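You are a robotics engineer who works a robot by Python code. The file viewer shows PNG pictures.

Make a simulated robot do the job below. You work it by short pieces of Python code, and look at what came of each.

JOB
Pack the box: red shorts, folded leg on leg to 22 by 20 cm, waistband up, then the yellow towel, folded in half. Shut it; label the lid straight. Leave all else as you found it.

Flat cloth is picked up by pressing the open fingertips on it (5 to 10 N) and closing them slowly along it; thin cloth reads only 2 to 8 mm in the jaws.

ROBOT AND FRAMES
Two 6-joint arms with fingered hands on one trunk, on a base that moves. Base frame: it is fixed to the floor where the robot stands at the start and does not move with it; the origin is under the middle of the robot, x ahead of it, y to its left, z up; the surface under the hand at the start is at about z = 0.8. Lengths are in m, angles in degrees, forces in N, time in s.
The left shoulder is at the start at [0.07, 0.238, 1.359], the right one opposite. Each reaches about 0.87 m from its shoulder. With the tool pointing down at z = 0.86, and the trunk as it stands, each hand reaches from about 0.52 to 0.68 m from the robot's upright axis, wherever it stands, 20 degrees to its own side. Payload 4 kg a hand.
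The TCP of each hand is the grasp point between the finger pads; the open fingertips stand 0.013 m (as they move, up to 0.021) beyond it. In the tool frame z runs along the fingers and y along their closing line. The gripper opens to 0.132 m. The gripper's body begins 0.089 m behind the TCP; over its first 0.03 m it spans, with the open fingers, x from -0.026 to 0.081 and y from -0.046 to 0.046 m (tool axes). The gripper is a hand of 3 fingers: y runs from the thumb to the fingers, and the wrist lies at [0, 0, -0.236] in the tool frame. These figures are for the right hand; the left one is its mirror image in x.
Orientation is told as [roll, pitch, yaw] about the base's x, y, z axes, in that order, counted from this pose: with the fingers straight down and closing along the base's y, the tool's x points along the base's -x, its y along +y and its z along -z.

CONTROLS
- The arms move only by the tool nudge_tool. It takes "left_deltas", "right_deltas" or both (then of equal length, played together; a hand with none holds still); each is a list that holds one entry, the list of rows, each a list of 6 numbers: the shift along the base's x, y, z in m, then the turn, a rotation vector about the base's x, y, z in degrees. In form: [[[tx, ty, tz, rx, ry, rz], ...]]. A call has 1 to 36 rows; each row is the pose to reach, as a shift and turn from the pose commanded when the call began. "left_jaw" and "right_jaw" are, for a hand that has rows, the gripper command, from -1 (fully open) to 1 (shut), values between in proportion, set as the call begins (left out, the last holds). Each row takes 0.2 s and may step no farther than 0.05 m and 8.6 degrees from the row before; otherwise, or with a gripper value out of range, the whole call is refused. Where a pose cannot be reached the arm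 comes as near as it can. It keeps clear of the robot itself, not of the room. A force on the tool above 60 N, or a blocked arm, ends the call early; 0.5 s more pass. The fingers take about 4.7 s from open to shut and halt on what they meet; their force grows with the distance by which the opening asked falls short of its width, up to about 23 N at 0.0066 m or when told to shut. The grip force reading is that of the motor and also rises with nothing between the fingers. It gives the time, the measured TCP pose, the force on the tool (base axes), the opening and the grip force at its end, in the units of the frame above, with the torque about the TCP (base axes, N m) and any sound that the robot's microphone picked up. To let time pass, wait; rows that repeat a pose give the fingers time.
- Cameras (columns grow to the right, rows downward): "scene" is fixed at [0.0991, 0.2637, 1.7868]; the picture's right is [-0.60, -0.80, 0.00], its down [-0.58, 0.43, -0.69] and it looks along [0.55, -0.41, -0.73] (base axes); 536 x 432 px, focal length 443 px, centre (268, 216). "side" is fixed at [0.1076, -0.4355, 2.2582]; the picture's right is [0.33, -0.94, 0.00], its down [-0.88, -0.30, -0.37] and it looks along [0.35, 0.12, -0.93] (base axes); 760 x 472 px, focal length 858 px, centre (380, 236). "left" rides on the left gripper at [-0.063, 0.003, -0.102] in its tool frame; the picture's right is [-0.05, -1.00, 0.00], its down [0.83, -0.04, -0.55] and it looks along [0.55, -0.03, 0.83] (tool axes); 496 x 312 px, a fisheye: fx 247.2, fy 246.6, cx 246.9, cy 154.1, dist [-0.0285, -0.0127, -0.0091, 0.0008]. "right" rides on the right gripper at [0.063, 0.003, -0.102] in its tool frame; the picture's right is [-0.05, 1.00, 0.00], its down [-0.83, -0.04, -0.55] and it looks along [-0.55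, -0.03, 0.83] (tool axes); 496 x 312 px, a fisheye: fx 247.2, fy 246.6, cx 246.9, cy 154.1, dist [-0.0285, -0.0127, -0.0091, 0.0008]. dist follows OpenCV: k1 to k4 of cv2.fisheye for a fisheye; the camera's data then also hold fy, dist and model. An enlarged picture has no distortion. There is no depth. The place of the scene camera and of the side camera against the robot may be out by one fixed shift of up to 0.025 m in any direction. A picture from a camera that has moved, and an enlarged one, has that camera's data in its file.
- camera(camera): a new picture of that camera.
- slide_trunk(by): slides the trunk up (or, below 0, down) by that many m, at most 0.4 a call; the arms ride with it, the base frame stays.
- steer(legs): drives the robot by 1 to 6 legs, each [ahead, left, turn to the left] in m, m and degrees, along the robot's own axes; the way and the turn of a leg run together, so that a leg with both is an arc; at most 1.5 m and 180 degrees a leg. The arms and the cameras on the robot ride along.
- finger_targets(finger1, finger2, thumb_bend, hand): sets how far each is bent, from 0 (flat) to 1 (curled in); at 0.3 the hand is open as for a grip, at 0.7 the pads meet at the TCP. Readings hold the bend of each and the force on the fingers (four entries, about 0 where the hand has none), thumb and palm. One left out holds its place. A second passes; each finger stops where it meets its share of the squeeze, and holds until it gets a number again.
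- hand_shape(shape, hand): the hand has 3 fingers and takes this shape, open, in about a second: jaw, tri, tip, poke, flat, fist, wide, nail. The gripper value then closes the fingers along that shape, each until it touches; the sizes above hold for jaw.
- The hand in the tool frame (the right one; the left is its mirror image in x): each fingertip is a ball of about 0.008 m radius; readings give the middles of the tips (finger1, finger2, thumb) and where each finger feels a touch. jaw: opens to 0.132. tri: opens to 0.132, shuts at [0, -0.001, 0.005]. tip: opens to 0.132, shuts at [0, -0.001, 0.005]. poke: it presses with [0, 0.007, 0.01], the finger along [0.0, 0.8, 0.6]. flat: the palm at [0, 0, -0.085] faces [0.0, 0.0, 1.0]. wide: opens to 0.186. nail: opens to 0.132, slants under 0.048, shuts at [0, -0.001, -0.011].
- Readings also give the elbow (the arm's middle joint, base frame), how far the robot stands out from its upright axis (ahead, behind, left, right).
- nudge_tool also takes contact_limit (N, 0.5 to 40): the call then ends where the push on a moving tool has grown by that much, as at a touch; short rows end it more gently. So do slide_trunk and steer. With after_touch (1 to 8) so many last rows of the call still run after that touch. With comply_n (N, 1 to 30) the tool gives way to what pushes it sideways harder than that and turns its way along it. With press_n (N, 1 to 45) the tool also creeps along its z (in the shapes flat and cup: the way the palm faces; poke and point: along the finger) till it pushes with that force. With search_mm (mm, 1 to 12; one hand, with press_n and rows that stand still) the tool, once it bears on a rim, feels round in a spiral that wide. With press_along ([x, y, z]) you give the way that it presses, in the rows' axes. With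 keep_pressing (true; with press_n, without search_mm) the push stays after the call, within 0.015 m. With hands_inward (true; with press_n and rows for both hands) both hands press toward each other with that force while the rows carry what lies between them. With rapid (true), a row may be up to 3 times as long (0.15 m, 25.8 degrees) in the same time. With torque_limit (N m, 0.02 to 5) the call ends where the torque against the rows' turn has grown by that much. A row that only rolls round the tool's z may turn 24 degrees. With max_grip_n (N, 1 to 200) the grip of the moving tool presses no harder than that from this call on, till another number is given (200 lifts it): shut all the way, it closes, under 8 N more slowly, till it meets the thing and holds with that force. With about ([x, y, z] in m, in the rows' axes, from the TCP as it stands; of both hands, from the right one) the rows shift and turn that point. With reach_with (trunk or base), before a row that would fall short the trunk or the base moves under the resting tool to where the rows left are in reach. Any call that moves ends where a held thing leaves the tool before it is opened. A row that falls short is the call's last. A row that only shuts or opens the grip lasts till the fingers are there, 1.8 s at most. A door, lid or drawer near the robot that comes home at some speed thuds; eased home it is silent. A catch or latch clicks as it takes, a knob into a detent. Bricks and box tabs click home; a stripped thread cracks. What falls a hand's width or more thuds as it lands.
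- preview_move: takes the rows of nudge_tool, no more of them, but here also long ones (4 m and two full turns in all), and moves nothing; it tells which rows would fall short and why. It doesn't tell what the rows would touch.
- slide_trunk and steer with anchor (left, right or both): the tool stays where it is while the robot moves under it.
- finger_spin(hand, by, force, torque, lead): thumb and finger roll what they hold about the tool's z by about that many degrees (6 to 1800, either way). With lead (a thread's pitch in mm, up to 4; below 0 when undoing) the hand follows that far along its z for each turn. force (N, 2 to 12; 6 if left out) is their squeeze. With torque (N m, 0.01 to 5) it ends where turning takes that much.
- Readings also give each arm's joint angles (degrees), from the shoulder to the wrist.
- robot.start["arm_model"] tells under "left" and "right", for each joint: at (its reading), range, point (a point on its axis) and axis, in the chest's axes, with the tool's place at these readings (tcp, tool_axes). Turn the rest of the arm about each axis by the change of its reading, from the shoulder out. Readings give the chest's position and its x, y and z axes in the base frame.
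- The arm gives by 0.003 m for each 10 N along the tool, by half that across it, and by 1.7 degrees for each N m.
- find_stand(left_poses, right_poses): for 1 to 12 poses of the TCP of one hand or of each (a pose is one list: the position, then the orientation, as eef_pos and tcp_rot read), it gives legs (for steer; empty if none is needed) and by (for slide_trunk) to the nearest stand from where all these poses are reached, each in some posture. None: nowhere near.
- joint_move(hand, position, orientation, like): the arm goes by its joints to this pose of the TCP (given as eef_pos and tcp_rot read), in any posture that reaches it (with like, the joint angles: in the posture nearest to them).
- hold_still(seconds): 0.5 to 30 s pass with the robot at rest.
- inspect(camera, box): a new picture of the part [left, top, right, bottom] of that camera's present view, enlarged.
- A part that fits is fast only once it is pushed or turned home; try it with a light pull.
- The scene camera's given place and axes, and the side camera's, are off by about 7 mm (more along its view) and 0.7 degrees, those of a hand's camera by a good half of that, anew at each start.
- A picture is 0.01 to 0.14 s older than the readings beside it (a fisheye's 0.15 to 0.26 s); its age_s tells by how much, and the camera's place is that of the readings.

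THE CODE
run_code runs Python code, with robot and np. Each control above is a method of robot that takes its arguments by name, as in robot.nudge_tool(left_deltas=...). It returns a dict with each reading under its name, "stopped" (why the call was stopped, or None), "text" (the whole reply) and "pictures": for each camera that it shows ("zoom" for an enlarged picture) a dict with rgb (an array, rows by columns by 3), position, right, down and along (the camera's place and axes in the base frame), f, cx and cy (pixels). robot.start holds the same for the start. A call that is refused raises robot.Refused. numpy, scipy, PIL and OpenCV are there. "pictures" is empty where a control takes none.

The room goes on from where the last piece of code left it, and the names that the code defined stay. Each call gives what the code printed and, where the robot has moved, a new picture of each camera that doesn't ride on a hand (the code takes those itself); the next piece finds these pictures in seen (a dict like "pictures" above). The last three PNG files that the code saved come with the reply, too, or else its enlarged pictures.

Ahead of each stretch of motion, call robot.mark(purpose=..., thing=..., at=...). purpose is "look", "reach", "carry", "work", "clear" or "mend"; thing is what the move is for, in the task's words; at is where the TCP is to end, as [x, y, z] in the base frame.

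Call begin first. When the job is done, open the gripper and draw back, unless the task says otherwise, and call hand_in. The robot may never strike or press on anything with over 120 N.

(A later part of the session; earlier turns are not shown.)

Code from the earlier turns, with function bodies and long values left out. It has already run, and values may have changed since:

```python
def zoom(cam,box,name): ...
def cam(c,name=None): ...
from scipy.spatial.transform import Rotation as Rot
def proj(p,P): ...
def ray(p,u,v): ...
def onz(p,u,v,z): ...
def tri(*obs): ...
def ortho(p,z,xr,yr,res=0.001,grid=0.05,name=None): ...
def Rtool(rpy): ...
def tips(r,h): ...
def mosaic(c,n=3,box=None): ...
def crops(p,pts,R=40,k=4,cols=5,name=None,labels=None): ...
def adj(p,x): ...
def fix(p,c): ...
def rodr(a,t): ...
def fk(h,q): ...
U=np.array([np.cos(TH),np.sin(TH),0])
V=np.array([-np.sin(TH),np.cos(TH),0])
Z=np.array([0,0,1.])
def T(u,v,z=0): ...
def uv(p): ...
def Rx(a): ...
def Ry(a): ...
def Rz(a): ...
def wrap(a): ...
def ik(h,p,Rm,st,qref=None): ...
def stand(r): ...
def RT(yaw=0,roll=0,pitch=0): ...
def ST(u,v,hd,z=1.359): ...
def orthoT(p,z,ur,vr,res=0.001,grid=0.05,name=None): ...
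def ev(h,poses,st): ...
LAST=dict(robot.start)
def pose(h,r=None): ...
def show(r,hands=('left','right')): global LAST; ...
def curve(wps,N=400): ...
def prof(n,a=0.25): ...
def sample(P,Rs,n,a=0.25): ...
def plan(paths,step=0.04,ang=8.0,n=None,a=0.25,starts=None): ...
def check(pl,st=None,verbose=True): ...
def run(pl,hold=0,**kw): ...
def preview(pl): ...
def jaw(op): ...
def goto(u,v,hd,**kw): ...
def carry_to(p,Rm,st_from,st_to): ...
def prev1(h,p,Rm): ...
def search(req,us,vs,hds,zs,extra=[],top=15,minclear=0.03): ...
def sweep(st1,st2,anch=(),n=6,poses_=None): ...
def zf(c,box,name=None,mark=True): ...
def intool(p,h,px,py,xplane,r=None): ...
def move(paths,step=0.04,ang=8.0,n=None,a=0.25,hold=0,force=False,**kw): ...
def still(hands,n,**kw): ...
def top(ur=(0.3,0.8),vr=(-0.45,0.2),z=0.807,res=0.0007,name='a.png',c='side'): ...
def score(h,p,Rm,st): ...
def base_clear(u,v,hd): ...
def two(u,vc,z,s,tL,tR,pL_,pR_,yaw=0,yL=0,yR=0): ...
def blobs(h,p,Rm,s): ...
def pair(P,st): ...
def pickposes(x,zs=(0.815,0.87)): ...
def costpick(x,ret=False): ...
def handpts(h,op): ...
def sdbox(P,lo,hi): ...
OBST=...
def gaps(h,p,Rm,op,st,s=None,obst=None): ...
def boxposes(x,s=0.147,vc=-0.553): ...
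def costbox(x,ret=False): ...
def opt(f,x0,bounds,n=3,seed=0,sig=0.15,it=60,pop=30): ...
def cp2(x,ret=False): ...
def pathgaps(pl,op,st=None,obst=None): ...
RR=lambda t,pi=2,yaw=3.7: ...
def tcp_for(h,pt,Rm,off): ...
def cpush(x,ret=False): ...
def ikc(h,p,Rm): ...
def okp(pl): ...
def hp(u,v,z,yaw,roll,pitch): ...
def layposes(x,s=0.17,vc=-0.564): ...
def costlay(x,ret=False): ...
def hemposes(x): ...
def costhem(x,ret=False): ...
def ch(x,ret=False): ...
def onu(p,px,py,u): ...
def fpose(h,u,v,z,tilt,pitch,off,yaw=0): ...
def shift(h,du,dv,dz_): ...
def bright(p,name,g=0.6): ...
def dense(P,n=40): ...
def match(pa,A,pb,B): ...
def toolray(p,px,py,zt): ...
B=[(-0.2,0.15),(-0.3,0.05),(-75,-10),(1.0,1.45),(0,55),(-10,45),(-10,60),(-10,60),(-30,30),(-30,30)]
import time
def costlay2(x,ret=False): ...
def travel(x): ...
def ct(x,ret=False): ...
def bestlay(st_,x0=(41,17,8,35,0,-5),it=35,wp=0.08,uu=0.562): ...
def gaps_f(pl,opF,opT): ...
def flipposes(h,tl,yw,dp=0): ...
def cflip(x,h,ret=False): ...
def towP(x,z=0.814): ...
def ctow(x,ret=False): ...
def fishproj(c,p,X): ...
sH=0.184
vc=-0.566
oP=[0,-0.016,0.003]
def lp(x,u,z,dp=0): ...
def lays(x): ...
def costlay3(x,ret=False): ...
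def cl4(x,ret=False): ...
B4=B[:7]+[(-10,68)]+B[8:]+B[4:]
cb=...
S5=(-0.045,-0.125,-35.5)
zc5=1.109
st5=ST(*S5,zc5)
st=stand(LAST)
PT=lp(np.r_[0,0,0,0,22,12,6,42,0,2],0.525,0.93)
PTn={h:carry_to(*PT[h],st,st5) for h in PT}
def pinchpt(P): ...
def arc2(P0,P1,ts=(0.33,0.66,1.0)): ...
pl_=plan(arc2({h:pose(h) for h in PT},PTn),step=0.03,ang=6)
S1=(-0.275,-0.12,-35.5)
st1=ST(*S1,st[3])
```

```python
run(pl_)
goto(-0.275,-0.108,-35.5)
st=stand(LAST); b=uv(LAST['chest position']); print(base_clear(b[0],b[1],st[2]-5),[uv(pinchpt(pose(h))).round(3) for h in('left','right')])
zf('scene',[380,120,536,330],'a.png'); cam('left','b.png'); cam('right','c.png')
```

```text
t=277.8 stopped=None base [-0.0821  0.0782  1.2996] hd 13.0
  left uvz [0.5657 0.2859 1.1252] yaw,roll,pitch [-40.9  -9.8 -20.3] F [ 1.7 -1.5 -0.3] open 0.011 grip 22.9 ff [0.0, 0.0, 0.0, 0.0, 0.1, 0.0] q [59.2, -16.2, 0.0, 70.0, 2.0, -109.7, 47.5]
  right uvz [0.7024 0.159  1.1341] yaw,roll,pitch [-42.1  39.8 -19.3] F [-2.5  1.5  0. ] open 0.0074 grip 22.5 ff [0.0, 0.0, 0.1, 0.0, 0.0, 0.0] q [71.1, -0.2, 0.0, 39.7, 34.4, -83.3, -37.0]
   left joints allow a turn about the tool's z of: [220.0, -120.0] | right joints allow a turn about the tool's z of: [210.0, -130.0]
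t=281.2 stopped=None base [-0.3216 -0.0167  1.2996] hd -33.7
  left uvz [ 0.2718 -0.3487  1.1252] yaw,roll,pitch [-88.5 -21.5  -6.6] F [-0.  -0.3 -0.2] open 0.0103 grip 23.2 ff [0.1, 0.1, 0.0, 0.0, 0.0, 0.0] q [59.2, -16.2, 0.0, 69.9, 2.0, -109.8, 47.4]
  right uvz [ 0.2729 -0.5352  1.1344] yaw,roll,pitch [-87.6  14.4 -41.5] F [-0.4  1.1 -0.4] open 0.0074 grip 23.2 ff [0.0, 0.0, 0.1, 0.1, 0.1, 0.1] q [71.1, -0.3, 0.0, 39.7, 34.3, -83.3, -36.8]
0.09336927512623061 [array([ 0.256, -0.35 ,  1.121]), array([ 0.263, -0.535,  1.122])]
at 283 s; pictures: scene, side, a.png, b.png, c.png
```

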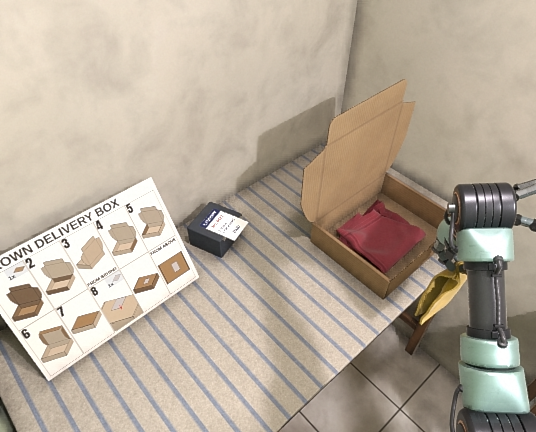

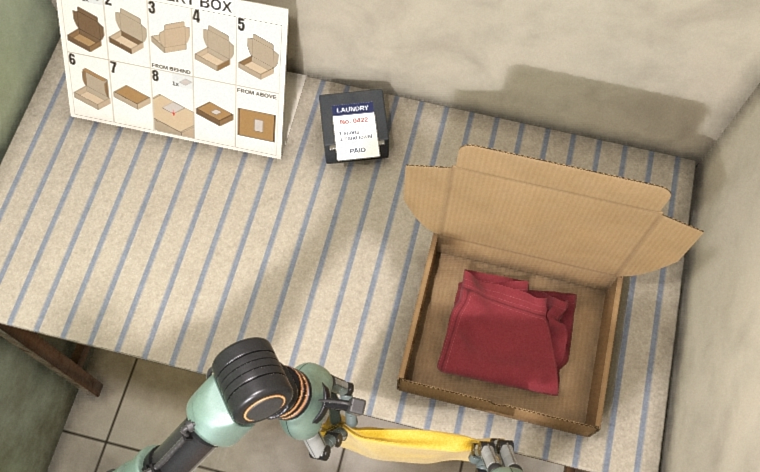

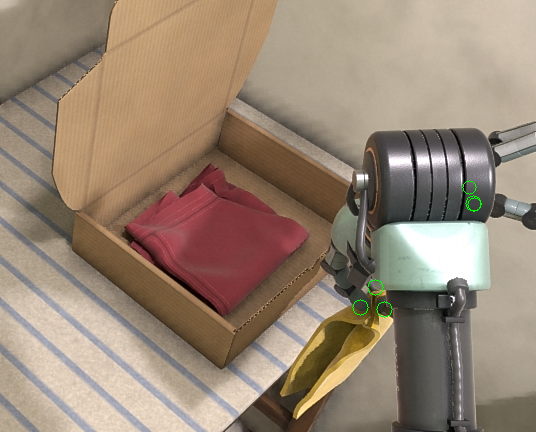

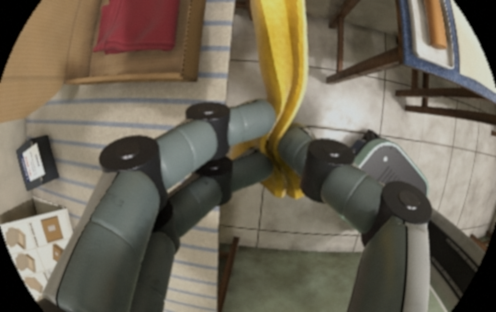

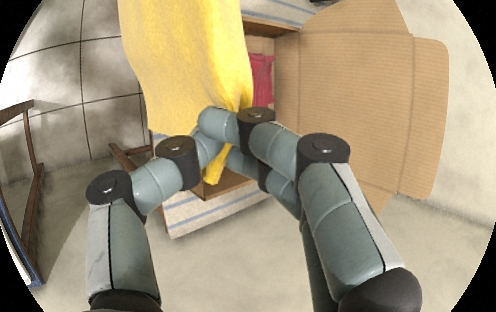

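```python
def goto(u,v,hd,**kw):
    x,y,h0=LAST['robot x, y, heading']; th=hd+5-h0; d=Rz(-h0-th/2)@(T(u,v)-np.array([x,y,0]))
    if abs(th)>1e-3: d*=np.radians(th/2)/np.sin(np.radians(th/2))
    return show(robot.steer(legs=[[float(d[0]),float(d[1]),float(th)]],**kw))
print(LAST['right_fingertips'],LAST['right_bend'],LAST['left_fingertips'],LAST['left_bend'])
pRz=zoom('right',[160,70,300,210],'a.png'); pLz=zoom('left',[210,80,350,220],'b.png'); zf('side',[290,400,530,472],'c.png')
```

```text
[[0.0122, -0.0129, -0.0022], [-0.0113, -0.0043, 0.0032], [0.0003, -0.0188, 0.002]] [0.79, 0.75, 0.62] [[-0.0122, -0.0052, 0.002], [0.0123, -0.0072, 0.0007], [0.0002, -0.0234, 0.0023]] [0.75, 0.76, 0.59]
a.png (496, 496, 3) {'position': array([ 0.2403, -0.4807,  1.2205]), 'right': array([0.7485, 0.0555, 0.6608]), 'down': array([-0.1429, -0.9596,  0.2424]), 'along': array([ 0.6475, -0.2759, -0.7104]), 'f': 803.7, 'cx': 311.3, 'cy': 301.0, 'age_s': 0.242}
b.png (496, 496, 3) {'position': array([ 0.2945, -0.3463,  1.2429]), 'right': array([-0.9832, -0.1603, -0.0866]), 'down': array([-0.175 ,  0.9633,  0.2037]), 'along': array([ 0.0508,  0.2154, -0.9752]), 'f': 790.2, 'cx': 126.5, 'cy': 263.3, 'age_s': 0.228}
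at 284 s; pictures: a.png, b.png, c.png
```

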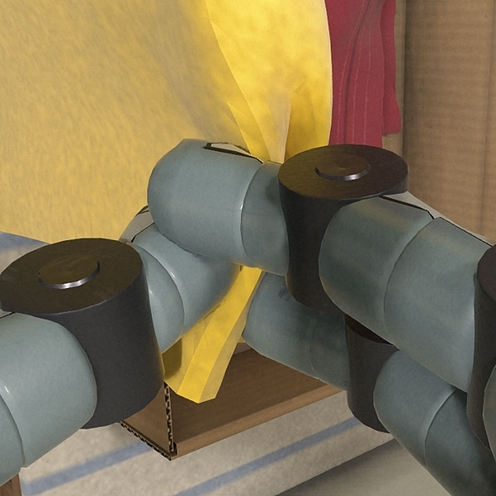

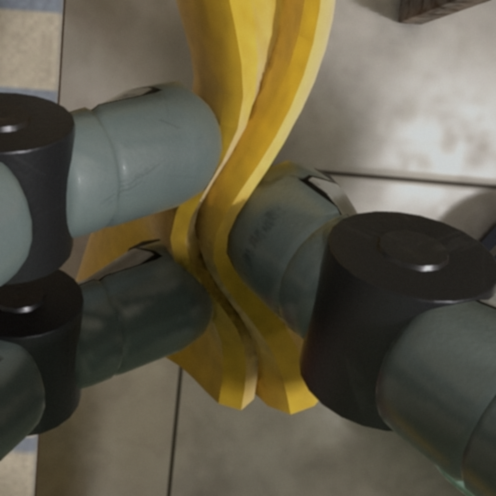

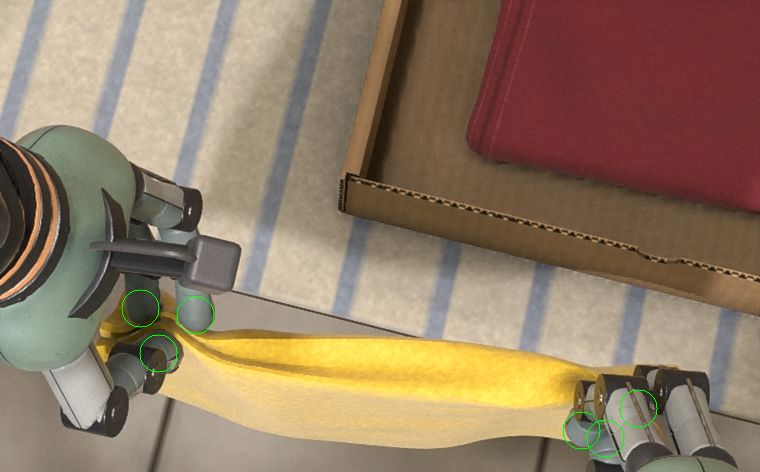

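```python
goto(-0.285,-0.120,-35.5)
show(robot.slide_trunk(by=float(zc5-LAST['chest position'][2])))
print([uv(pinchpt(pose(h))).round(3) for h in('left','right')])
goto(*S5)
st=stand(LAST); b=uv(LAST['chest position']); print(base_clear(b[0],b[1],st[2]-5),[uv(pinchpt(pose(h))).round(3) for h in('left','right')])
zf('scene',[310,160,490,330],'a.png'); top((0.28,0.68),(-0.78,-0.36),0.88,0.0007,'b.png'); cam('right','c.png')
```

```text
t=285.6 stopped=None base [-0.2783 -0.1239  1.2996] hd -35.5
  left uvz [ 0.3045 -0.4739  1.1254] yaw,roll,pitch [-90.3 -21.7  -5.9] F [-0.2 -0.3  0. ] open 0.0103 grip 22.9 ff [0.0, 0.1, 0.2, 0.1, 0.0, 0.0] q [59.1, -16.2, 0.0, 70.1, 2.0, -109.9, 47.4]
  right uvz [ 0.2997 -0.6606  1.135 ] yaw,roll,pitch [-89.   13.2 -41.8] F [-0.   0.8  0.3] open 0.0072 grip 22.6 ff [0.0, 0.1, 0.0, 0.0, 0.0, 0.0] q [71.0, -0.2, 0.0, 40.1, 34.3, -83.4, -36.8]
t=288.7 stopped=None base [-0.2793 -0.1233  1.1104] hd -35.5
  left uvz [ 0.3042 -0.4738  0.9355] yaw,roll,pitch [-90.3 -21.7  -6. ] F [-0.  -0.2 -0.1] open 0.0103 grip 23.2 ff [0.0, 0.0, 0.0, 0.0, 0.0, 0.0] q [59.2, -16.1, 0.0, 69.8, 2.0, -109.6, 47.4]
  right uvz [ 0.2991 -0.6605  0.9451] yaw,roll,pitch [-89.   13.2 -41.9] F [-0.1  0.7  0.1] open 0.0072 grip 23.3 ff [0.0, 0.1, 0.0, 0.0, 0.1, 0.0] q [71.2, -0.2, 0.0, 39.5, 34.3, -83.1, -37.0]
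[array([ 0.289, -0.475,  0.931]), array([ 0.289, -0.66 ,  0.932])]
t=291.4 stopped=None base [-0.0381 -0.1283  1.1104] hd -35.4
  left uvz [ 0.5437 -0.4819  0.9349] yaw,roll,pitch [-90.6 -21.7  -5.9] F [-0.1 -0.4  0.1] open 0.0103 grip 23.4 ff [0.0, 0.0, 0.1, 0.0, 0.1, 0.1] q [59.1, -16.1, 0.0, 69.8, 2.0, -109.6, 47.4]
  right uvz [ 0.5374 -0.6683  0.9446] yaw,roll,pitch [-89.2  13.  -41.9] F [-0.3  0.8 -0.1] open 0.0072 grip 23.2 ff [0.0, 0.0, 0.1, 0.1, 0.0, 0.0] q [71.1, -0.2, 0.0, 39.6, 34.3, -83.1, -36.9]
0.03706322717609034 [array([ 0.528, -0.483,  0.93 ]), array([ 0.527, -0.668,  0.932])]
at 291 s; pictures: scene, side, a.png, b.png, c.png
```

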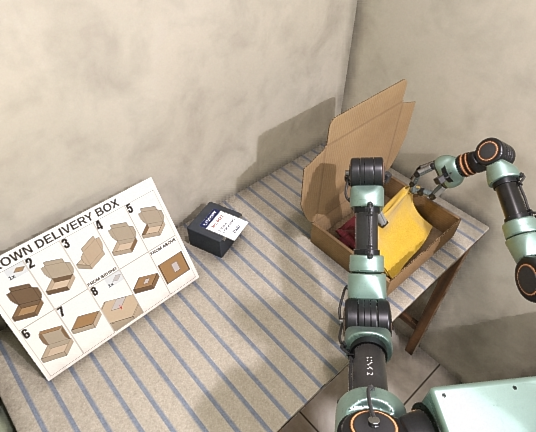

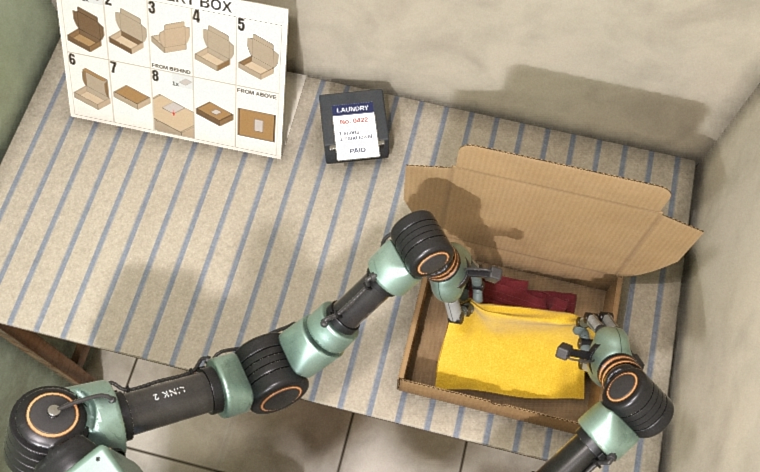

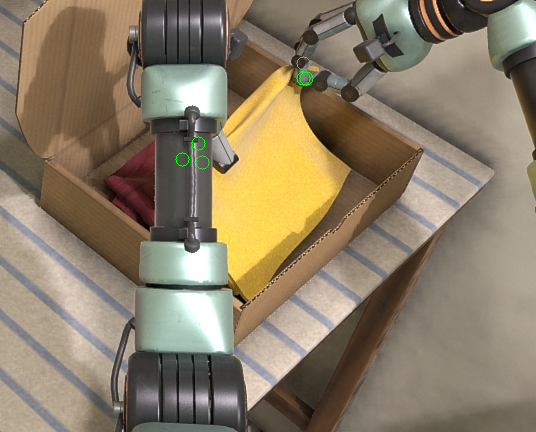

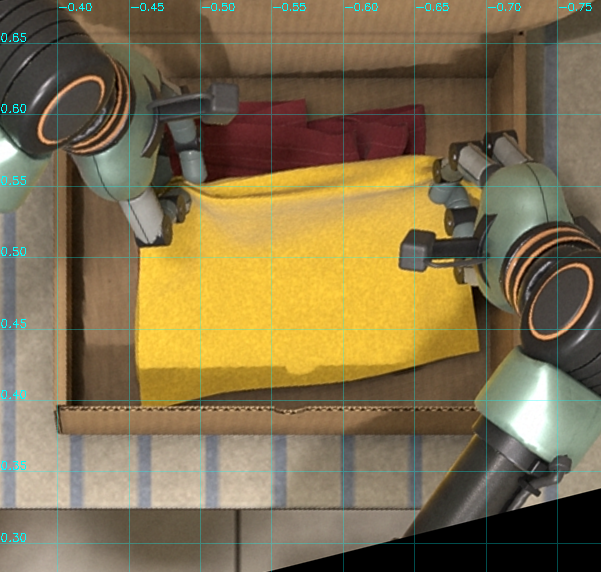

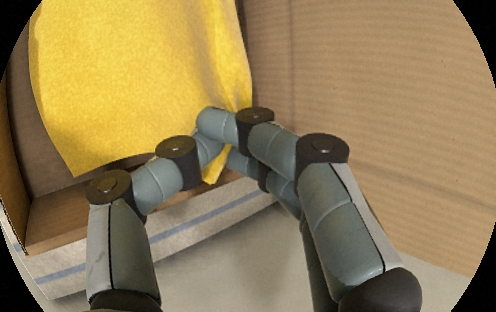

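```python
pS=zf('scene',[360,190,460,290],'a.png'); pD=zf('side',[420,290,620,420],'b.png'); cam('left','c.png')
```

```text
at 291 s; pictures: a.png, b.png, c.png
```

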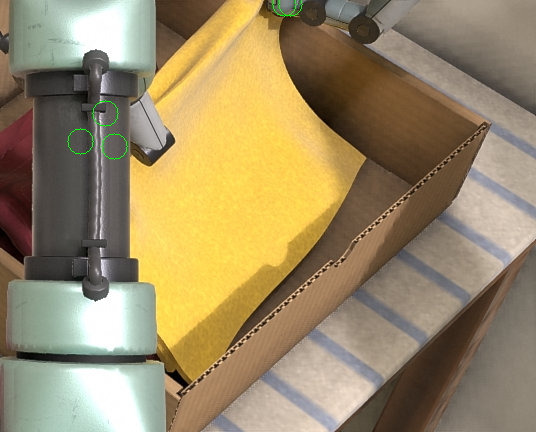

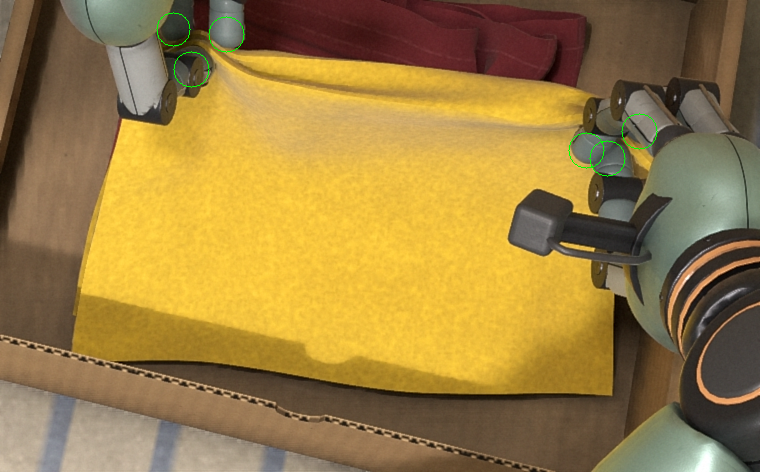

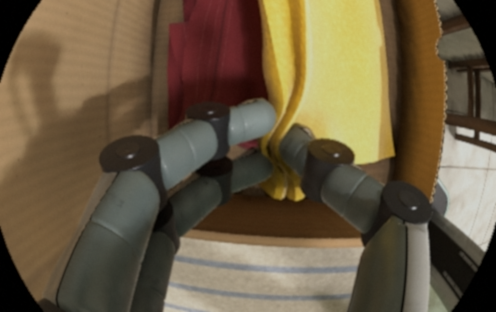

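```python
X,e=tri((pS,366,158),(pD,612,395)); print('right',uv(X).round(4),e)
print('left',[uv(onz(pD,72,352,z)).round(3) for z in(0.81,0.82,0.83)],'left lower',uv(onz(pD,75,317,0.815)).round(3),'mid',uv(onz(pD,330,381,0.825)).round(3))
print([uv(tips(LAST,h)).round(3) for h in('left','right')])
def lp2(y,uL,uR,z,vc_):
    return {'left':fpose('left',uL,vc_+sH/2,z,-y[0],y[2],oP,y[4]),'right':fpose('right',uR,vc_-sH/2,z,y[1],y[3],oP,y[5])}
for uL,uR in((0.585,0.585),(0.59,0.595)):
    def f(y,ret=False):
        sc=[]
        for P,op in((lp2(y,uL,uR,0.856,-0.563),0.005),(lp2(y,uL-0.003,uR-0.003,0.87,-0.563),0.026)): sc+=pair(P,st)+[min(v for k,v in gaps(h,*P[h],op,st).items())*1000 for h in P]
        sc=np.array(sc)
        if ret: return sc.round().reshape(2,-1).tolist()
        return np.sqrt((np.maximum(0,6-sc)**2).sum())+0.002*((y[0]-15)**2+(y[1]-14)**2)+0.08*(max(y[2],0)+max(y[3],0))+0.006*(y[4]**2+y[5]**2)
    c,y=opt(f,[15,8,18,52,0,0],B4[4:10],it=30,pop=20,sig=0.08); print(uL,uR,round(c,2),y.round(1),f(y,True))
```

```text
right [ 0.4541 -0.7082  0.809 ] [0.0006447678681419861, 0.0006447678681418822]
left [array([ 0.412, -0.46 ,  0.81 ]), array([ 0.409, -0.46 ,  0.82 ]), array([ 0.407, -0.46 ,  0.83 ])] left lower [ 0.427 -0.458  0.815] mid [ 0.424 -0.578  0.825]
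[array([[ 0.538, -0.494,  0.937],
       [ 0.537, -0.471,  0.929],
       [ 0.521, -0.482,  0.93 ]]), array([[ 0.523, -0.657,  0.938],
       [ 0.538, -0.679,  0.938],
       [ 0.525, -0.668,  0.931]])]
0.585 0.585 7.1 [36.8  1.9 24.4 43.3  0.2 -2.3] [[7.0, 7.0, 40.0, 7.0, 36.0], [6.0, 11.0, 40.0, 6.0, 33.0]]
0.59 0.595 13.04 [ 0.   2.3 19.7 47.1  0.6 -3. ] [[3.0, 8.0, 7.0, 4.0, 29.0], [2.0, 12.0, 7.0, 1.0, 25.0]]
at 291 s; pictures: none, as the robot has not moved
```

```python
uL,uR=0.583,0.601; sH=0.183
def f(y,ret=False):
    sc=[]
    for P,op in((lp2(y,uL,uR,0.856,-0.5625),0.005),(lp2(y,uL-0.003,uR-0.003,0.87,-0.5625),0.026)): sc+=pair(P,st)+[min(v for k,v in gaps(h,*P[h],op,st).items())*1000 for h in P]
    sc=np.array(sc)
    if ret: return sc.round().reshape(2,-1).tolist()
    return np.sqrt((np.maximum(0,6-sc)**2).sum())+0.004*((y[0]-20)**2+(y[1]-14)**2)+0.08*(max(y[2],0)+max(y[3],0))+0.006*((y[4]-4)**2+(y[5]-4)**2)
c,y=opt(f,[25,5,20,52,0,0],B4[4:10],it=35,pop=20,sig=0.08); print(round(c,2),y.round(1),f(y,True))
PE=lp2(y,uL,uR,0.856,-0.5625)
W=arc2({h:pose(h) for h in PE},PE,(0.5,1.0))
for h in W: W[h][0]=(W[h][0][0]+Z*0.008+U*0.004,W[h][0][1])
pl_=plan(W,step=0.014,ang=4); print(check(pl_),okp(pl_)); pathgaps(pl_,0.005)
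```

```text
7.29 [34.9  4.3 21.  50.5  2.2 -2.8] [[7.0, 6.0, 40.0, 8.0, 26.0], [6.0, 11.0, 40.0, 6.0, 21.0]]
 plan left rows 11 margin 5 maxdq 3 v range -0.39 -0.16 bad [] qend [ 42. -12.  82.   4. -86.  37.] elbow [ 0.3  -0.16  0.9 ]
 plan right rows 11 margin 16 maxdq 4 v range -0.72 -0.51 bad [] qend [ 68.  -7.  28.  28. -54. -37.] elbow [ 0.15 -0.51  1.02]
True True
  gaps left {'lw': 0.022, 'lid': 0.011, 'flaps': 0.008, 'table': 0.04}
  gaps right {'rw': 0.044, 'lid': 0.028, 'flaps': 0.026, 'table': 0.047}
at 291 s; pictures: scene, side
```

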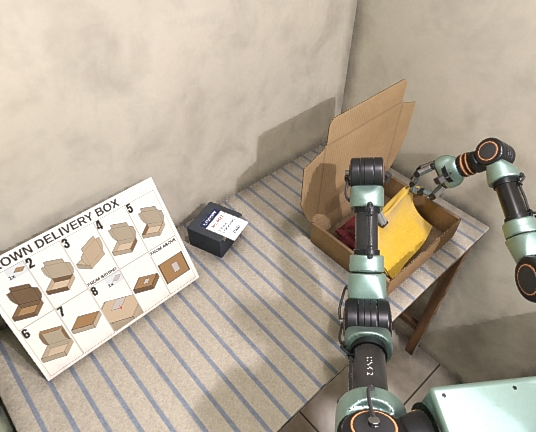

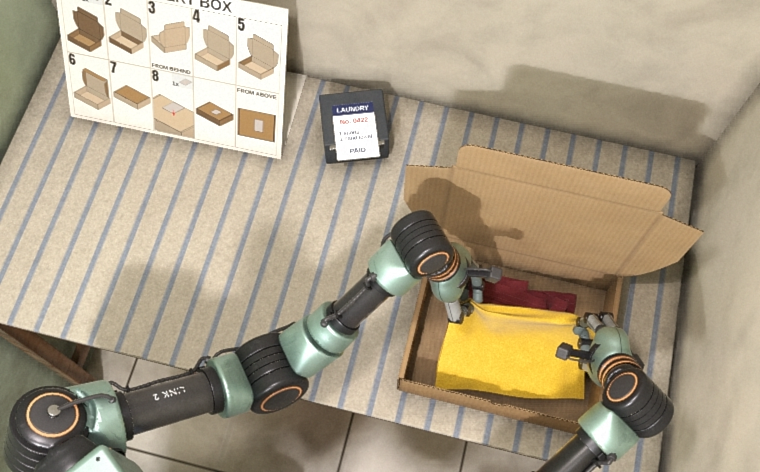

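```python
run(pl_)
cam('left','a.png'); cam('right','b.png'); top((0.38,0.68),(-0.74,-0.39),0.835,0.0005,'c.png')
```

```text
t=294.7 stopped=None base [-0.0379 -0.128   1.1104] hd -35.4
  left uvz [ 0.5979 -0.4695  0.8645] yaw,roll,pitch [-87.4 -34.  -22.7] F [-0.1  0.3 -0.2] open 0.0101 grip 22.7 ff [0.0, 0.0, 0.0, 0.0, 0.0, 0.0] q [41.4, -11.9, 0.0, 82.5, 3.6, -86.2, 37.0]
  right uvz [ 0.6077 -0.6541  0.8702] yaw,roll,pitch [-92.    2.  -50.7] F [-0.3  0.7  0.2] open 0.007 grip 23.1 ff [0.0, 0.0, 0.1, 0.0, 0.0, 0.0] q [66.4, -7.0, 0.0, 31.1, 27.3, -55.4, -36.4]
   left joints allow a turn about the tool's z of: [210.0, -130.0] | right joints allow a turn about the tool's z of: [210.0, -130.0]
at 295 s; pictures: scene, side, a.png, b.png, c.png
```

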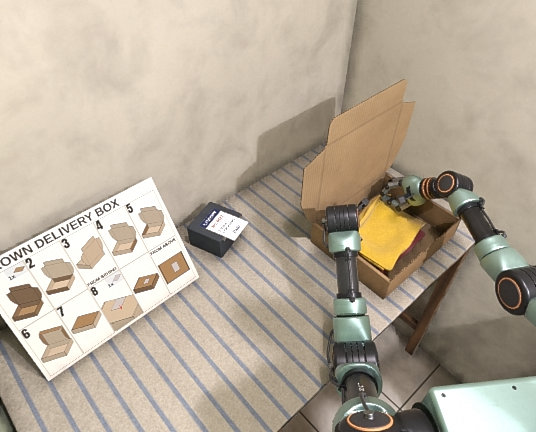

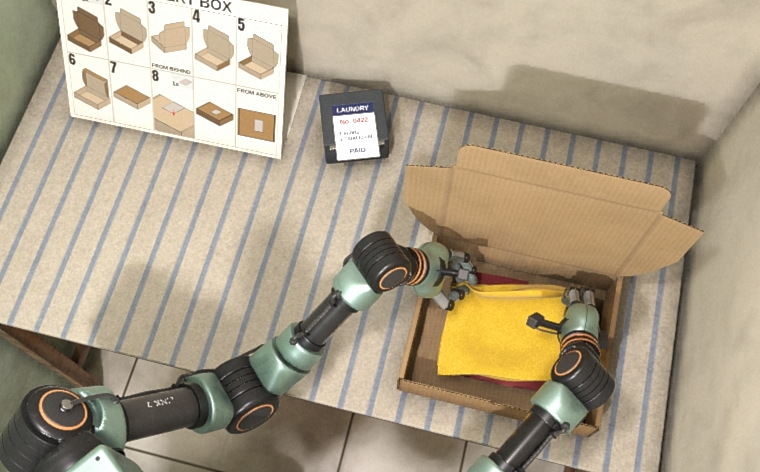

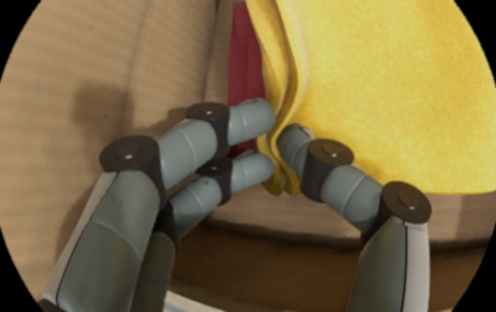

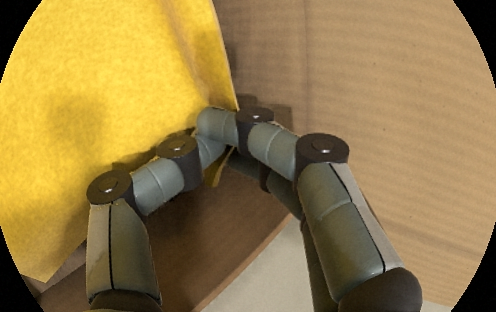

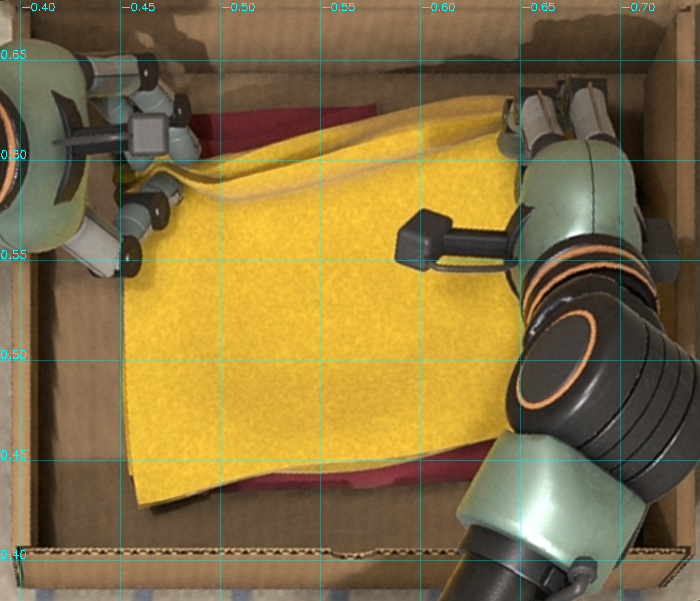

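```python
robot.mark(purpose='clear',thing='yellow towel',at=T(0.53,-0.46,0.93).tolist())
still(('left','right'),4,left_jaw=jaw(0.03),right_jaw=jaw(0.045))
for h in('left','right'): print(uv(tips(LAST,h)).round(3))
cam('left','a.png'); cam('right','b.png'); zf('scene',[330,170,450,270],'c.png')
```

```text
t=296.2 stopped=None base [-0.0378 -0.1279  1.1104] hd -35.4
  left uvz [ 0.5979 -0.4693  0.8642] yaw,roll,pitch [-87.6 -34.  -22.7] F [ 0.1  0.8 -0.3] open 0.0295 grip 0.0 ff [0.0, 0.0, 0.1, 0.0, 0.0, 0.1] q [41.3, -11.9, 0.0, 82.6, 3.7, -86.1, 36.9]
  right uvz [ 0.6079 -0.6539  0.8703] yaw,roll,pitch [-92.1   2.1 -50.7] F [-0.2  0.2  0.4] open 0.046 grip 0.0 ff [0.0, 0.0, 0.0, 0.0, 0.0, 0.0] q [66.4, -7.0, 0.0, 31.0, 27.4, -55.4, -36.4]
   left joints allow a turn about the tool's z of: [210.0, -130.0] | right joints allow a turn about the tool's z of: [210.0, -130.0]
[[ 0.619 -0.481  0.874]
 [ 0.623 -0.462  0.862]
 [ 0.577 -0.473  0.852]]
[[ 0.631 -0.642  0.892]
 [ 0.632 -0.666  0.89 ]
 [ 0.59  -0.653  0.843]]
at 296 s; pictures: scene, side, a.png, b.png, c.png
```

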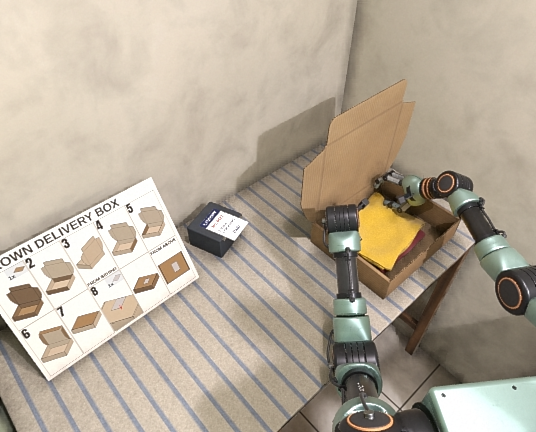

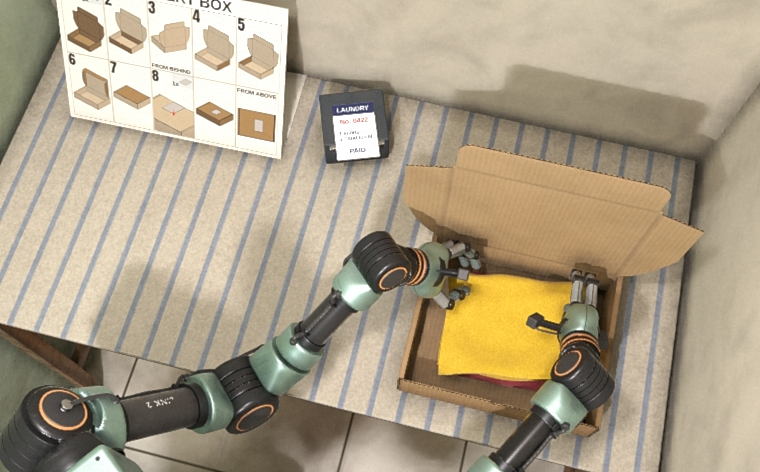

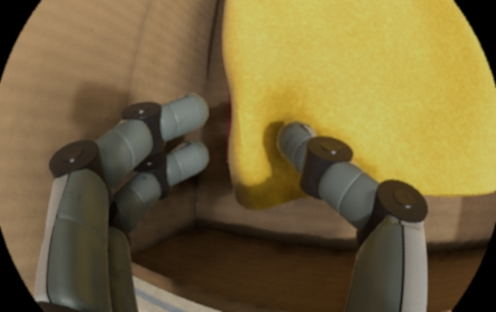

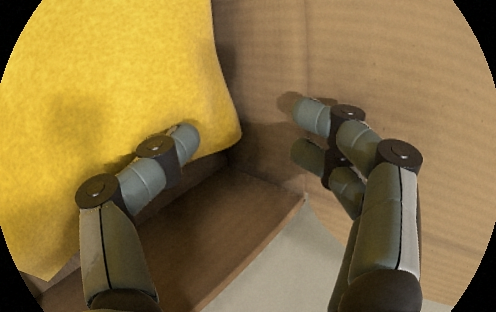

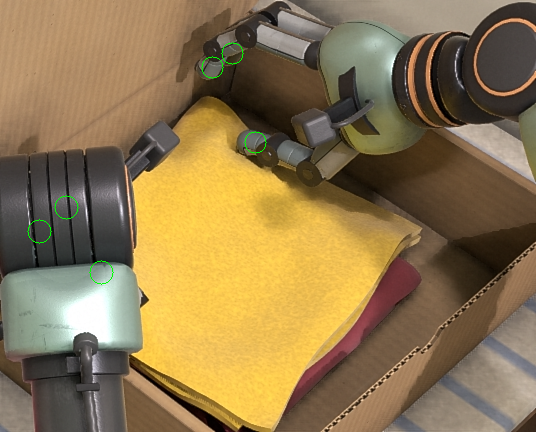

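```python
zf('side',[55,0,295,165],'a.png',False); zf('scene',[0,170,210,390],'b.png',False); zf('scene',[280,65,440,240],'c.png',False)
```

```text
at 296 s; pictures: a.png, b.png, c.png
```

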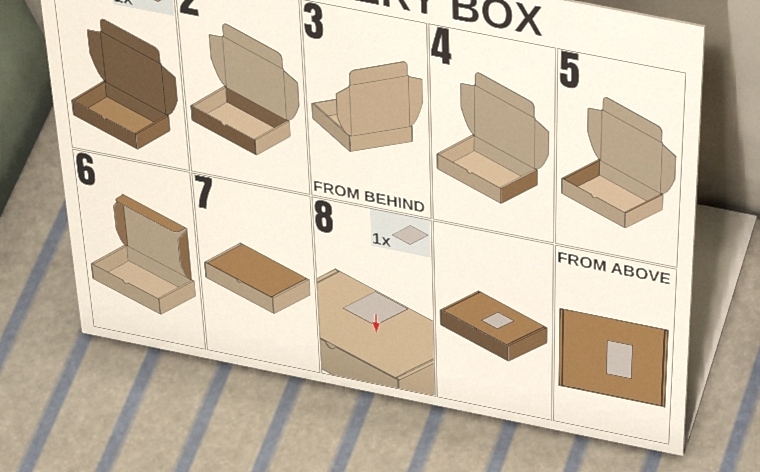

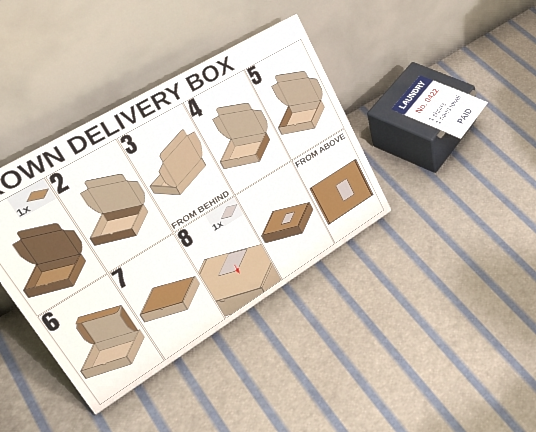

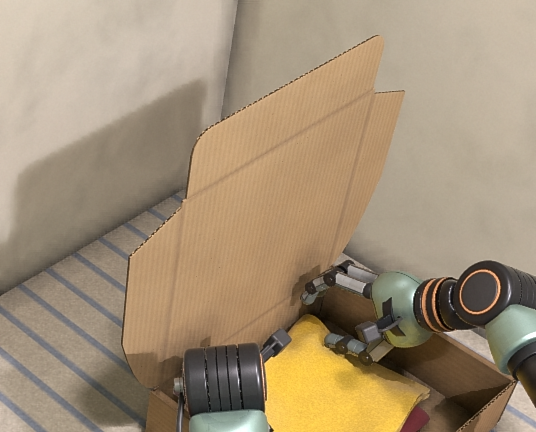

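```python
pS=zf('scene',[290,70,430,235],'a.png',False); pD=zf('side',[395,130,715,300],'b.png',False); zf('scene',[20,290,130,385],'c.png',False)
```

```text
at 296 s; pictures: a.png, b.png, c.png
```

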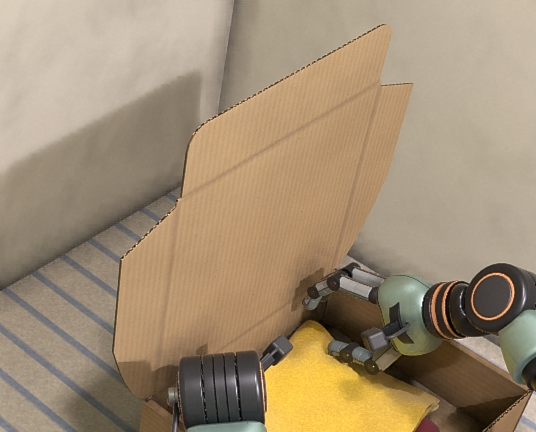

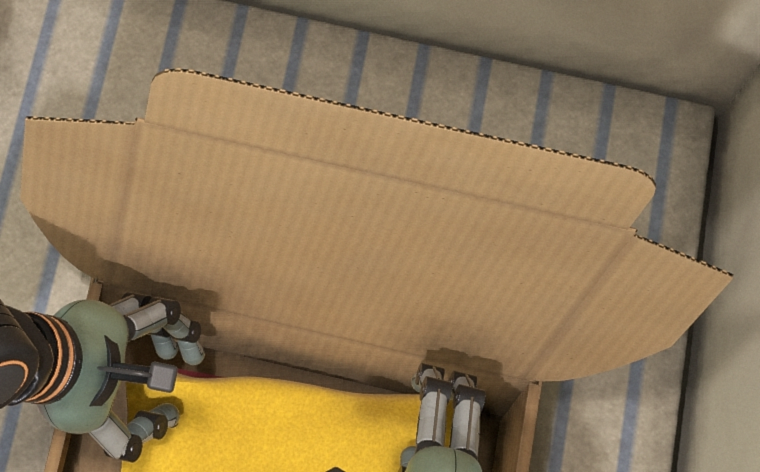

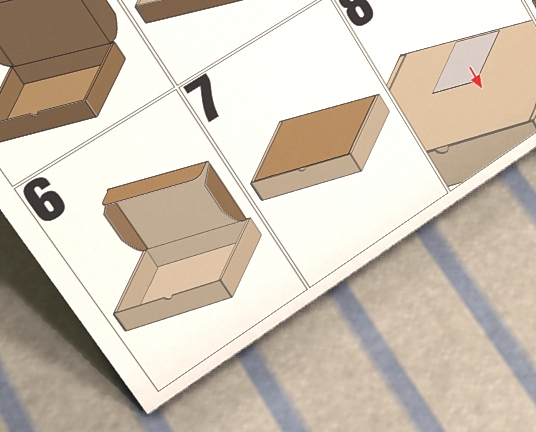

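```python
pts=dict(earL=((120,259),(26,117)),earR=((413,84),(733,276)),creaseTL=((180,199),(140,121)),creaseTR=((380,85),(635,231)),topL=((203,126),(172,69)),topR=((383,25),(645,172)),kneeL=((113,352),(22,203)),hingeL=((143,401),(97,281)))
for k,(a,b) in pts.items():
    X,e=tri((pS,*a),(pD,*b)); print(k,uv(X).round(4),np.round(e,4))
for k,px in dict(kneeR=(672,347),hingeR=(532,382),crLlow=(108,275),crRlow=(530,368),cL2=(30,213),cL3=(62,255),cR2=(610,368)).items(): print(k,onu(pD,*px,0.657))
```

```text
earL [ 0.6588 -0.341   1.1098] [0. 0.]
earR [ 0.6599 -0.7852  1.1054] [0.0003 0.0003]
creaseTL [ 0.6566 -0.4121  1.1421] [0. 0.]
creaseTR [ 0.6606 -0.7169  1.1326] [0.0009 0.0009]
topL [ 0.6538 -0.4255  1.2165] [0.0014 0.0014]
topR [ 0.6632 -0.7003  1.2045] [0.0006 0.0006]
kneeL [ 0.6567 -0.3423  0.9906] [0.002 0.002]
hingeL [ 0.6614 -0.4011  0.8742] [0.0016 0.0016]
kneeR [ 0.657  -0.7852  0.991 ]
hingeR [ 0.657  -0.7211  0.879 ]
crLlow [ 0.657  -0.4088  0.8962]
crRlow [ 0.657  -0.7134  0.9031]
cL2 [ 0.657  -0.3485  0.972 ]
cL3 [ 0.657  -0.3739  0.913 ]
cR2 [ 0.657  -0.7607  0.9344]
at 296 s; pictures: none, as the robot has not moved
```

```python
HG=np.array([0.658,0,0.877]); LL=0.26; vCL,vCR=-0.4115,-0.7155
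sidepoly=np.array([[0,0],[0.26,0],[0.231,0.07],[0.114,0.07],[0.057,0.046],[0.003,0.008]])
frontpoly=np.array([[0,0],[0.298,0],[0.295,0.058],[0.28,0.073],[0.018,0.073],[0.003,0.058]])
def plates(th=90,fl=0,fr=0,ff=0):
    t=np.radians(th); e=np.array([-np.cos(t),0,np.sin(t)]); n=np.array([-np.sin(t),0,-np.cos(t)]); vv=np.array([0,1.,0]); c=lambda a:np.cos(np.radians(a)); s=lambda a:np.sin(np.radians(a))
    return {'lid':(HG+vv*vCR,vv,e,np.array([[0,0],[vCL-vCR,0],[vCL-vCR,LL],[0,LL]])),
            'fL':(HG+vv*vCL,e,vv*c(fl)+n*s(fl),sidepoly),'fR':(HG+vv*vCR,e,-vv*c(fr)+n*s(fr),sidepoly),
            'fF':(HG+vv*(vCR+0.003)+e*LL,vv,e*c(ff)+n*s(ff),frontpoly)}
def sdplate(P,pl):
    o,a,b,poly=pl; d=P-o; q=np.c_[d@a,d@b]; w=d@np.cross(a,b)
    A=poly; Bv=np.roll(poly,-1,0)-A; t=np.clip(((q[:,None]-A)*Bv).sum(2)/(Bv**2).sum(1),0,1); dd=np.linalg.norm(q[:,None]-A-t[...,None]*Bv,axis=2).min(1)
    cr=Bv[:,0]*(q[:,None,1]-A[:,1])-Bv[:,1]*(q[:,None,0]-A[:,0]); inside=(cr>=0).all(1)
    return np.hypot(np.where(inside,0,dd),w)-0.0015
OB2={k:v for k,v in OBST.items() if k not in('lid','flaps')}
def hsph(h,p,Rm,op):
    H=handpts(h,op); return uv(H[:,:3]@Rm.T+p),H[:,3]
def pgaps(h,p,Rm,op,PLs,skip=()):
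    P,r=hsph(h,p,Rm,op); m=np.ones(len(r),bool); m[list(skip)]=False
    return {k:float((sdplate(P[m],v)-r[m]).min()) for k,v in PLs.items()}
opF=0.06; FT=lambda sx:np.array([0.012*sx,0.008+opF/2,0.005])
def foldpt(side,phi,r=0.05):
    sg=1 if side=='L' else -1; a=np.radians(phi); c=np.array([HG[0],vCL if sg>0 else vCR])
    d=np.array([-np.sin(a),sg*np.cos(a)]); n=np.array([np.cos(a),sg*np.sin(a)])
    return c+d*r+n*0.0098
def folder(h,side,phi,o,z,r=0.05):
    q=foldpt(side,phi,r); sx=1 if side=='R' else -1
    return fpose(h,q[0],q[1],z,o[0],o[1],FT(sx),o[2])
def propp(h,v,z,o):
    Rm=hp(0,0,0,o[2],o[0],o[1])[1]; P,r=hsph(h,np.zeros(3),Rm,opF); i=np.argmax(P[:,0]+r)
    return (T(HG[0]-0.003-P[i,0]-r[i],v-P[i,1],z-P[i,2]),Rm)
def cAB(x,ret=False):
    st_=ST(*x[:4]); sc=[]
    for side,hf,hp_,o,q in(('R','right','left',x[4:7],x[7:12]),('L','left','right',x[12:15],x[15:20])):
        Pp=propp(hp_,q[3],q[4],q[:3])
        for phi in(-12,55,125):
            P={hf:folder(hf,side,phi,o,1.099 if side=='R' else 1.103),hp_:Pp}; P={h:P[h] for h in('left','right')}
            PLs=plates(90,max(phi,0) if side=='L' else 0,max(phi,0) if side=='R' else 100)
            g1=pgaps(hf,*P[hf],opF,PLs,skip=(0,1,2,6,7,8)); g2=pgaps(hp_,*P[hp_],opF,{k:v for k,v in PLs.items() if k in('fL','fR')})
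            sc+=pair(P,st_)+[1000*min(g1.values())+2,700*min(g2.values()),500*min(min(gaps(h,*P[h],opF,st_,obst=OB2).values()) for h in P)]
    sc=np.array(sc)
    if ret: return sc.round().reshape(6,-1),base_clear(*x[:3])
    return np.sqrt((np.maximum(0,8-sc)**2).sum())+max(0,0.04-base_clear(*x[:3]))*2000+0.004*((x[5]-38)**2+(x[13]-38)**2)+0.002*(x[4]**2+x[6]**2+x[12]**2+x[14]**2)+10*(x[10]-x[18])+5*x[0]
x0=[0.09,-0.14,-40,1.40, -5,38,0, -35,50,-10,-0.52,1.08, -30,38,-10, 0,50,0,-0.62,1.08]
Bx=[(-0.05,0.13),(-0.25,0),(-65,-10),(1.2,1.49), (-25,10),(20,60),(-25,25), (-60,10),(10,80),(-50,20),(-0.6,-0.44),(1.02,1.12), (-55,10),(15,60),(-40,20), (-20,40),(20,80),(-30,30),(-0.69,-0.53),(1.02,1.12)]
t0=time.time(); c,xa=opt(cAB,x0,Bx,it=55,pop=36,sig=0.08); print(time.time()-t0,round(c,2),xa.round(3).tolist(),*cAB(xa,True),sep='\n')
```

```text
32.29160022735596
4.18
[0.1, -0.177, -42.716, 1.362, 4.563, 42.073, -8.846, -60.0, 33.589, -14.287, -0.513, 1.029, -24.141, 32.971, -27.148, 28.687, 33.175, 9.005, -0.581, 1.079]
[[ 8. 10. 87. 14. 14. 13.]
 [ 8. 18. 85. 17. 14. 19.]
 [ 8. 10. 60. 21. 14. 47.]
 [17. 10. 92. 25. 16. 46.]
 [ 8. 10. 84. 27. 16. 46.]
 [ 9. 10. 56. 15. 16. 46.]]
0.04167395790583927
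at 296 s; pictures: none, as the robot has not moved
```

```python
S6=(0.098,-0.170,-42.7); zc6=1.362; st6=ST(*S6,zc6); st=stand(LAST); stU=(st[0],st[1],st[2],zc6); dzt=zc6-st[3]
oRf=xa[4:7]; qLp=xa[7:12]
PA={'left':propp('left',qLp[3],qLp[4],qLp[:3]),'right':folder('right','R',-12,oRf,1.099)}
PW={'left':(PA['left'][0]-U*0.035+V*0.025+Z*0.0,PA['left'][1]),'right':(PA['right'][0]-U*0.07+V*0.035+Z*0.04,PA['right'][1])}
print(np.round(pair(PW,st6)),{h:uv(PW[h][0]).round(3) for h in PW},base_clear(*S6))
PWn={h:carry_to(*PW[h],stU,st6) for h in PW}
starts={h:(pose(h)[0]+Z*dzt,pose(h)[1]) for h in PW}
pl_=plan({h:[PWn[h]] for h in PW},step=0.03,ang=7,starts=starts); print(check(pl_,stU)); pathgaps(pl_,0.06,stU)
for t in np.linspace(0,1,6):
    s_=tuple(np.array(stU)*(1-t)+np.array(st6)*t); print(round(base_clear(*uv([s_[0],s_[1],0])[:2],s_[2]-5),3),[(uv(carry_to(*PWn[h],s_,stU)[0]).round(2).tolist(),{k:round(v,3) for k,v in gaps(h,*carry_to(*PWn[h],s_,stU),0.06,s_).items() if v<0.08}) for h in('left','right')])
```

```text
[ 3. 18. 94.] {'left': array([ 0.552, -0.527,  0.981]), 'right': array([ 0.576, -0.735,  1.117])} 0.04491165000793749
 plan left rows 9 margin -3 maxdq 8 v range -0.33 -0.03 bad [3, 4, 5] qend [  2.  -8. 100.  42. -57.  -4.] elbow [ 0.16 -0.03  1.05]
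 plan right rows 9 margin 16 maxdq 8 v range -0.66 -0.48 bad [] qend [ 47.  -5.  71.  21. -84. -28.] elbow [ 0.1  -0.48  1.17]
False
  gaps left {'lid': 0.005, 'flaps': 0.012}
  gaps right {'lid': 0.014, 'flaps': 0.032}
0.037 [([0.46, -0.42, 0.98], {'front': 0.071, 'lw': 0.07}), ([0.51, -0.63, 1.12], {})]
0.03 [([0.48, -0.45, 0.98], {'front': 0.077, 'lw': 0.071}), ([0.52, -0.65, 1.12], {})]
0.027 [([0.5, -0.47, 0.98], {'lw': 0.075}), ([0.54, -0.67, 1.12], {'lid': 0.079})]
0.03 [([0.52, -0.49, 0.98], {'lw': 0.079, 'lid': 0.074, 'flaps': 0.071}), ([0.55, -0.69, 1.12], {'lid': 0.066, 'flaps': 0.068})]
0.037 [([0.53, -0.51, 0.98], {'lid': 0.054, 'flaps': 0.051}), ([0.56, -0.71, 1.12], {'lid': 0.052, 'flaps': 0.055, 'rwall': 0.079})]
0.045 [([0.55, -0.53, 0.98], {'lid': 0.035, 'flaps': 0.032}), ([0.58, -0.73, 1.12], {'lid': 0.04, 'flaps': 0.044, 'rwall': 0.062})]
at 296 s; pictures: none, as the robot has not moved
```

```python
PW['left']=(PA['left'][0]-U*0.03+V*0.045+Z*0.01,PA['left'][1]); PWn={h:carry_to(*PW[h],stU,st6) for h in PW}
WL=[hp(0.54,-0.425,1.06,-8,-47,22),PWn['left']]
pl_=plan({'left':WL,'right':[PWn['right']]},step=0.03,ang=7,starts=starts); assert check(pl_,stU); pathgaps(pl_,0.06,stU)
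show(robot.slide_trunk(by=float(dzt)))
top((0.38,0.68),(-0.74,-0.39),0.835,0.0005,'a.png')
robot.mark(purpose='reach',thing="side flaps of the box's lid",at=PA['right'][0].tolist())
pl_=plan({'left':WL,'right':[PWn['right']]},step=0.03,ang=7); assert check(pl_) and okp(pl_)
run(pl_,left_jaw=jaw(opF),right_jaw=jaw(opF))
goto(0.098,-0.166,-42.7)
st=stand(LAST); b=uv(LAST['chest position']); print(base_clear(b[0],b[1],st[2]-5))
zf('scene',[290,70,500,300],'b.png'); cam('right','c.png')
```

```text
plan left rows 9 margin 7 maxdq 8 v range -0.33 -0.01 bad [] qend [  0.  -5. 104.  44. -59.  -1.] elbow [ 0.16 -0.01  1.04]
 plan right rows 9 margin 16 maxdq 8 v range -0.66 -0.48 bad [] qend [ 47.  -5.  71.  21. -84. -28.] elbow [ 0.1  -0.48  1.17]
  gaps left {'lid': 0.004, 'flaps': 0.011}
  gaps right {'lid': 0.014, 'flaps': 0.032}
t=299.7 stopped=None base [-0.0367 -0.1288  1.3611] hd -35.4
  left uvz [ 0.5986 -0.4696  1.1146] yaw,roll,pitch [-87.6 -34.  -22.7] F [-0.3  0.4  0. ] open 0.0295 grip 0.1 ff [0.1, 0.0, 0.0, 0.2, 0.0, 0.0] q [41.3, -11.9, 0.0, 82.8, 3.7, -86.3, 36.9]
  right uvz [ 0.6085 -0.6547  1.1213] yaw,roll,pitch [-92.    2.1 -50.6] F [-0.3  0.4  0.1] open 0.046 grip 0.0 ff [0.1, 0.0, 0.0, 0.1, 0.0, 0.0] q [66.3, -7.0, 0.0, 31.4, 27.3, -55.7, -36.3]
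 plan left rows 9 margin 7 maxdq 8 v range -0.33 -0.01 bad [] qend [ -0.  -5. 104.  44. -59.  -1.] elbow [ 0.16 -0.01  1.04]
 plan right rows 9 margin 16 maxdq 8 v range -0.66 -0.48 bad [] qend [ 47.  -6.  72.  21. -84. -28.] elbow [ 0.11 -0.48  1.17]
t=302.3 stopped=None base [-0.0381 -0.1275  1.3611] hd -35.4
  left uvz [ 0.4598 -0.4033  0.9913] yaw,roll,pitch [-103.6  -63.4  -20.9] F [-0.7  1.2  0.2] open 0.0593 grip 0.1 ff [0.0, 0.0, 0.0, 0.0, 0.1, 0.1] q [-0.2, -4.6, 0.0, 104.7, 44.2, -58.9, -0.4]
  right uvz [ 0.5063 -0.6262  1.1172] yaw,roll,pitch [-91.1   3.6 -42.2] F [-0.2 -0.2  0.2] open 0.0591 grip 0.0 ff [0.1, 0.1, 0.0, 0.0, 0.0, 0.0] q [47.1, -6.0, 0.0, 72.1, 20.5, -84.4, -28.5]
   left joints allow a turn about the tool's z of: [170.0, -170.0] | right joints allow a turn about the tool's z of: [200.0, -140.0]
t=304.3 stopped=None base [ 0.1012 -0.1681  1.3611] hd -42.8
  left uvz [ 0.5611 -0.5036  0.9916] yaw,roll,pitch [-119.5  -65.2   -6.9] F [-0.8  1.5  0.2] open 0.0593 grip 0.0 ff [0.0, 0.1, 0.0, 0.1, 0.0, 0.0] q [-0.3, -4.5, 0.0, 104.7, 44.3, -58.7, -0.6]
  right uvz [ 0.5793 -0.7313  1.1177] yaw,roll,pitch [-96.4  -1.3 -42.3] F [-0.1  0.1  0. ] open 0.0591 grip 0.0 ff [0.1, 0.0, 0.0, 0.0, 0.0, 0.0] q [47.1, -5.9, 0.0, 72.0, 20.5, -84.4, -28.5]
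0.04823875547216
at 304 s; pictures: scene, side, a.png, b.png, c.png
```

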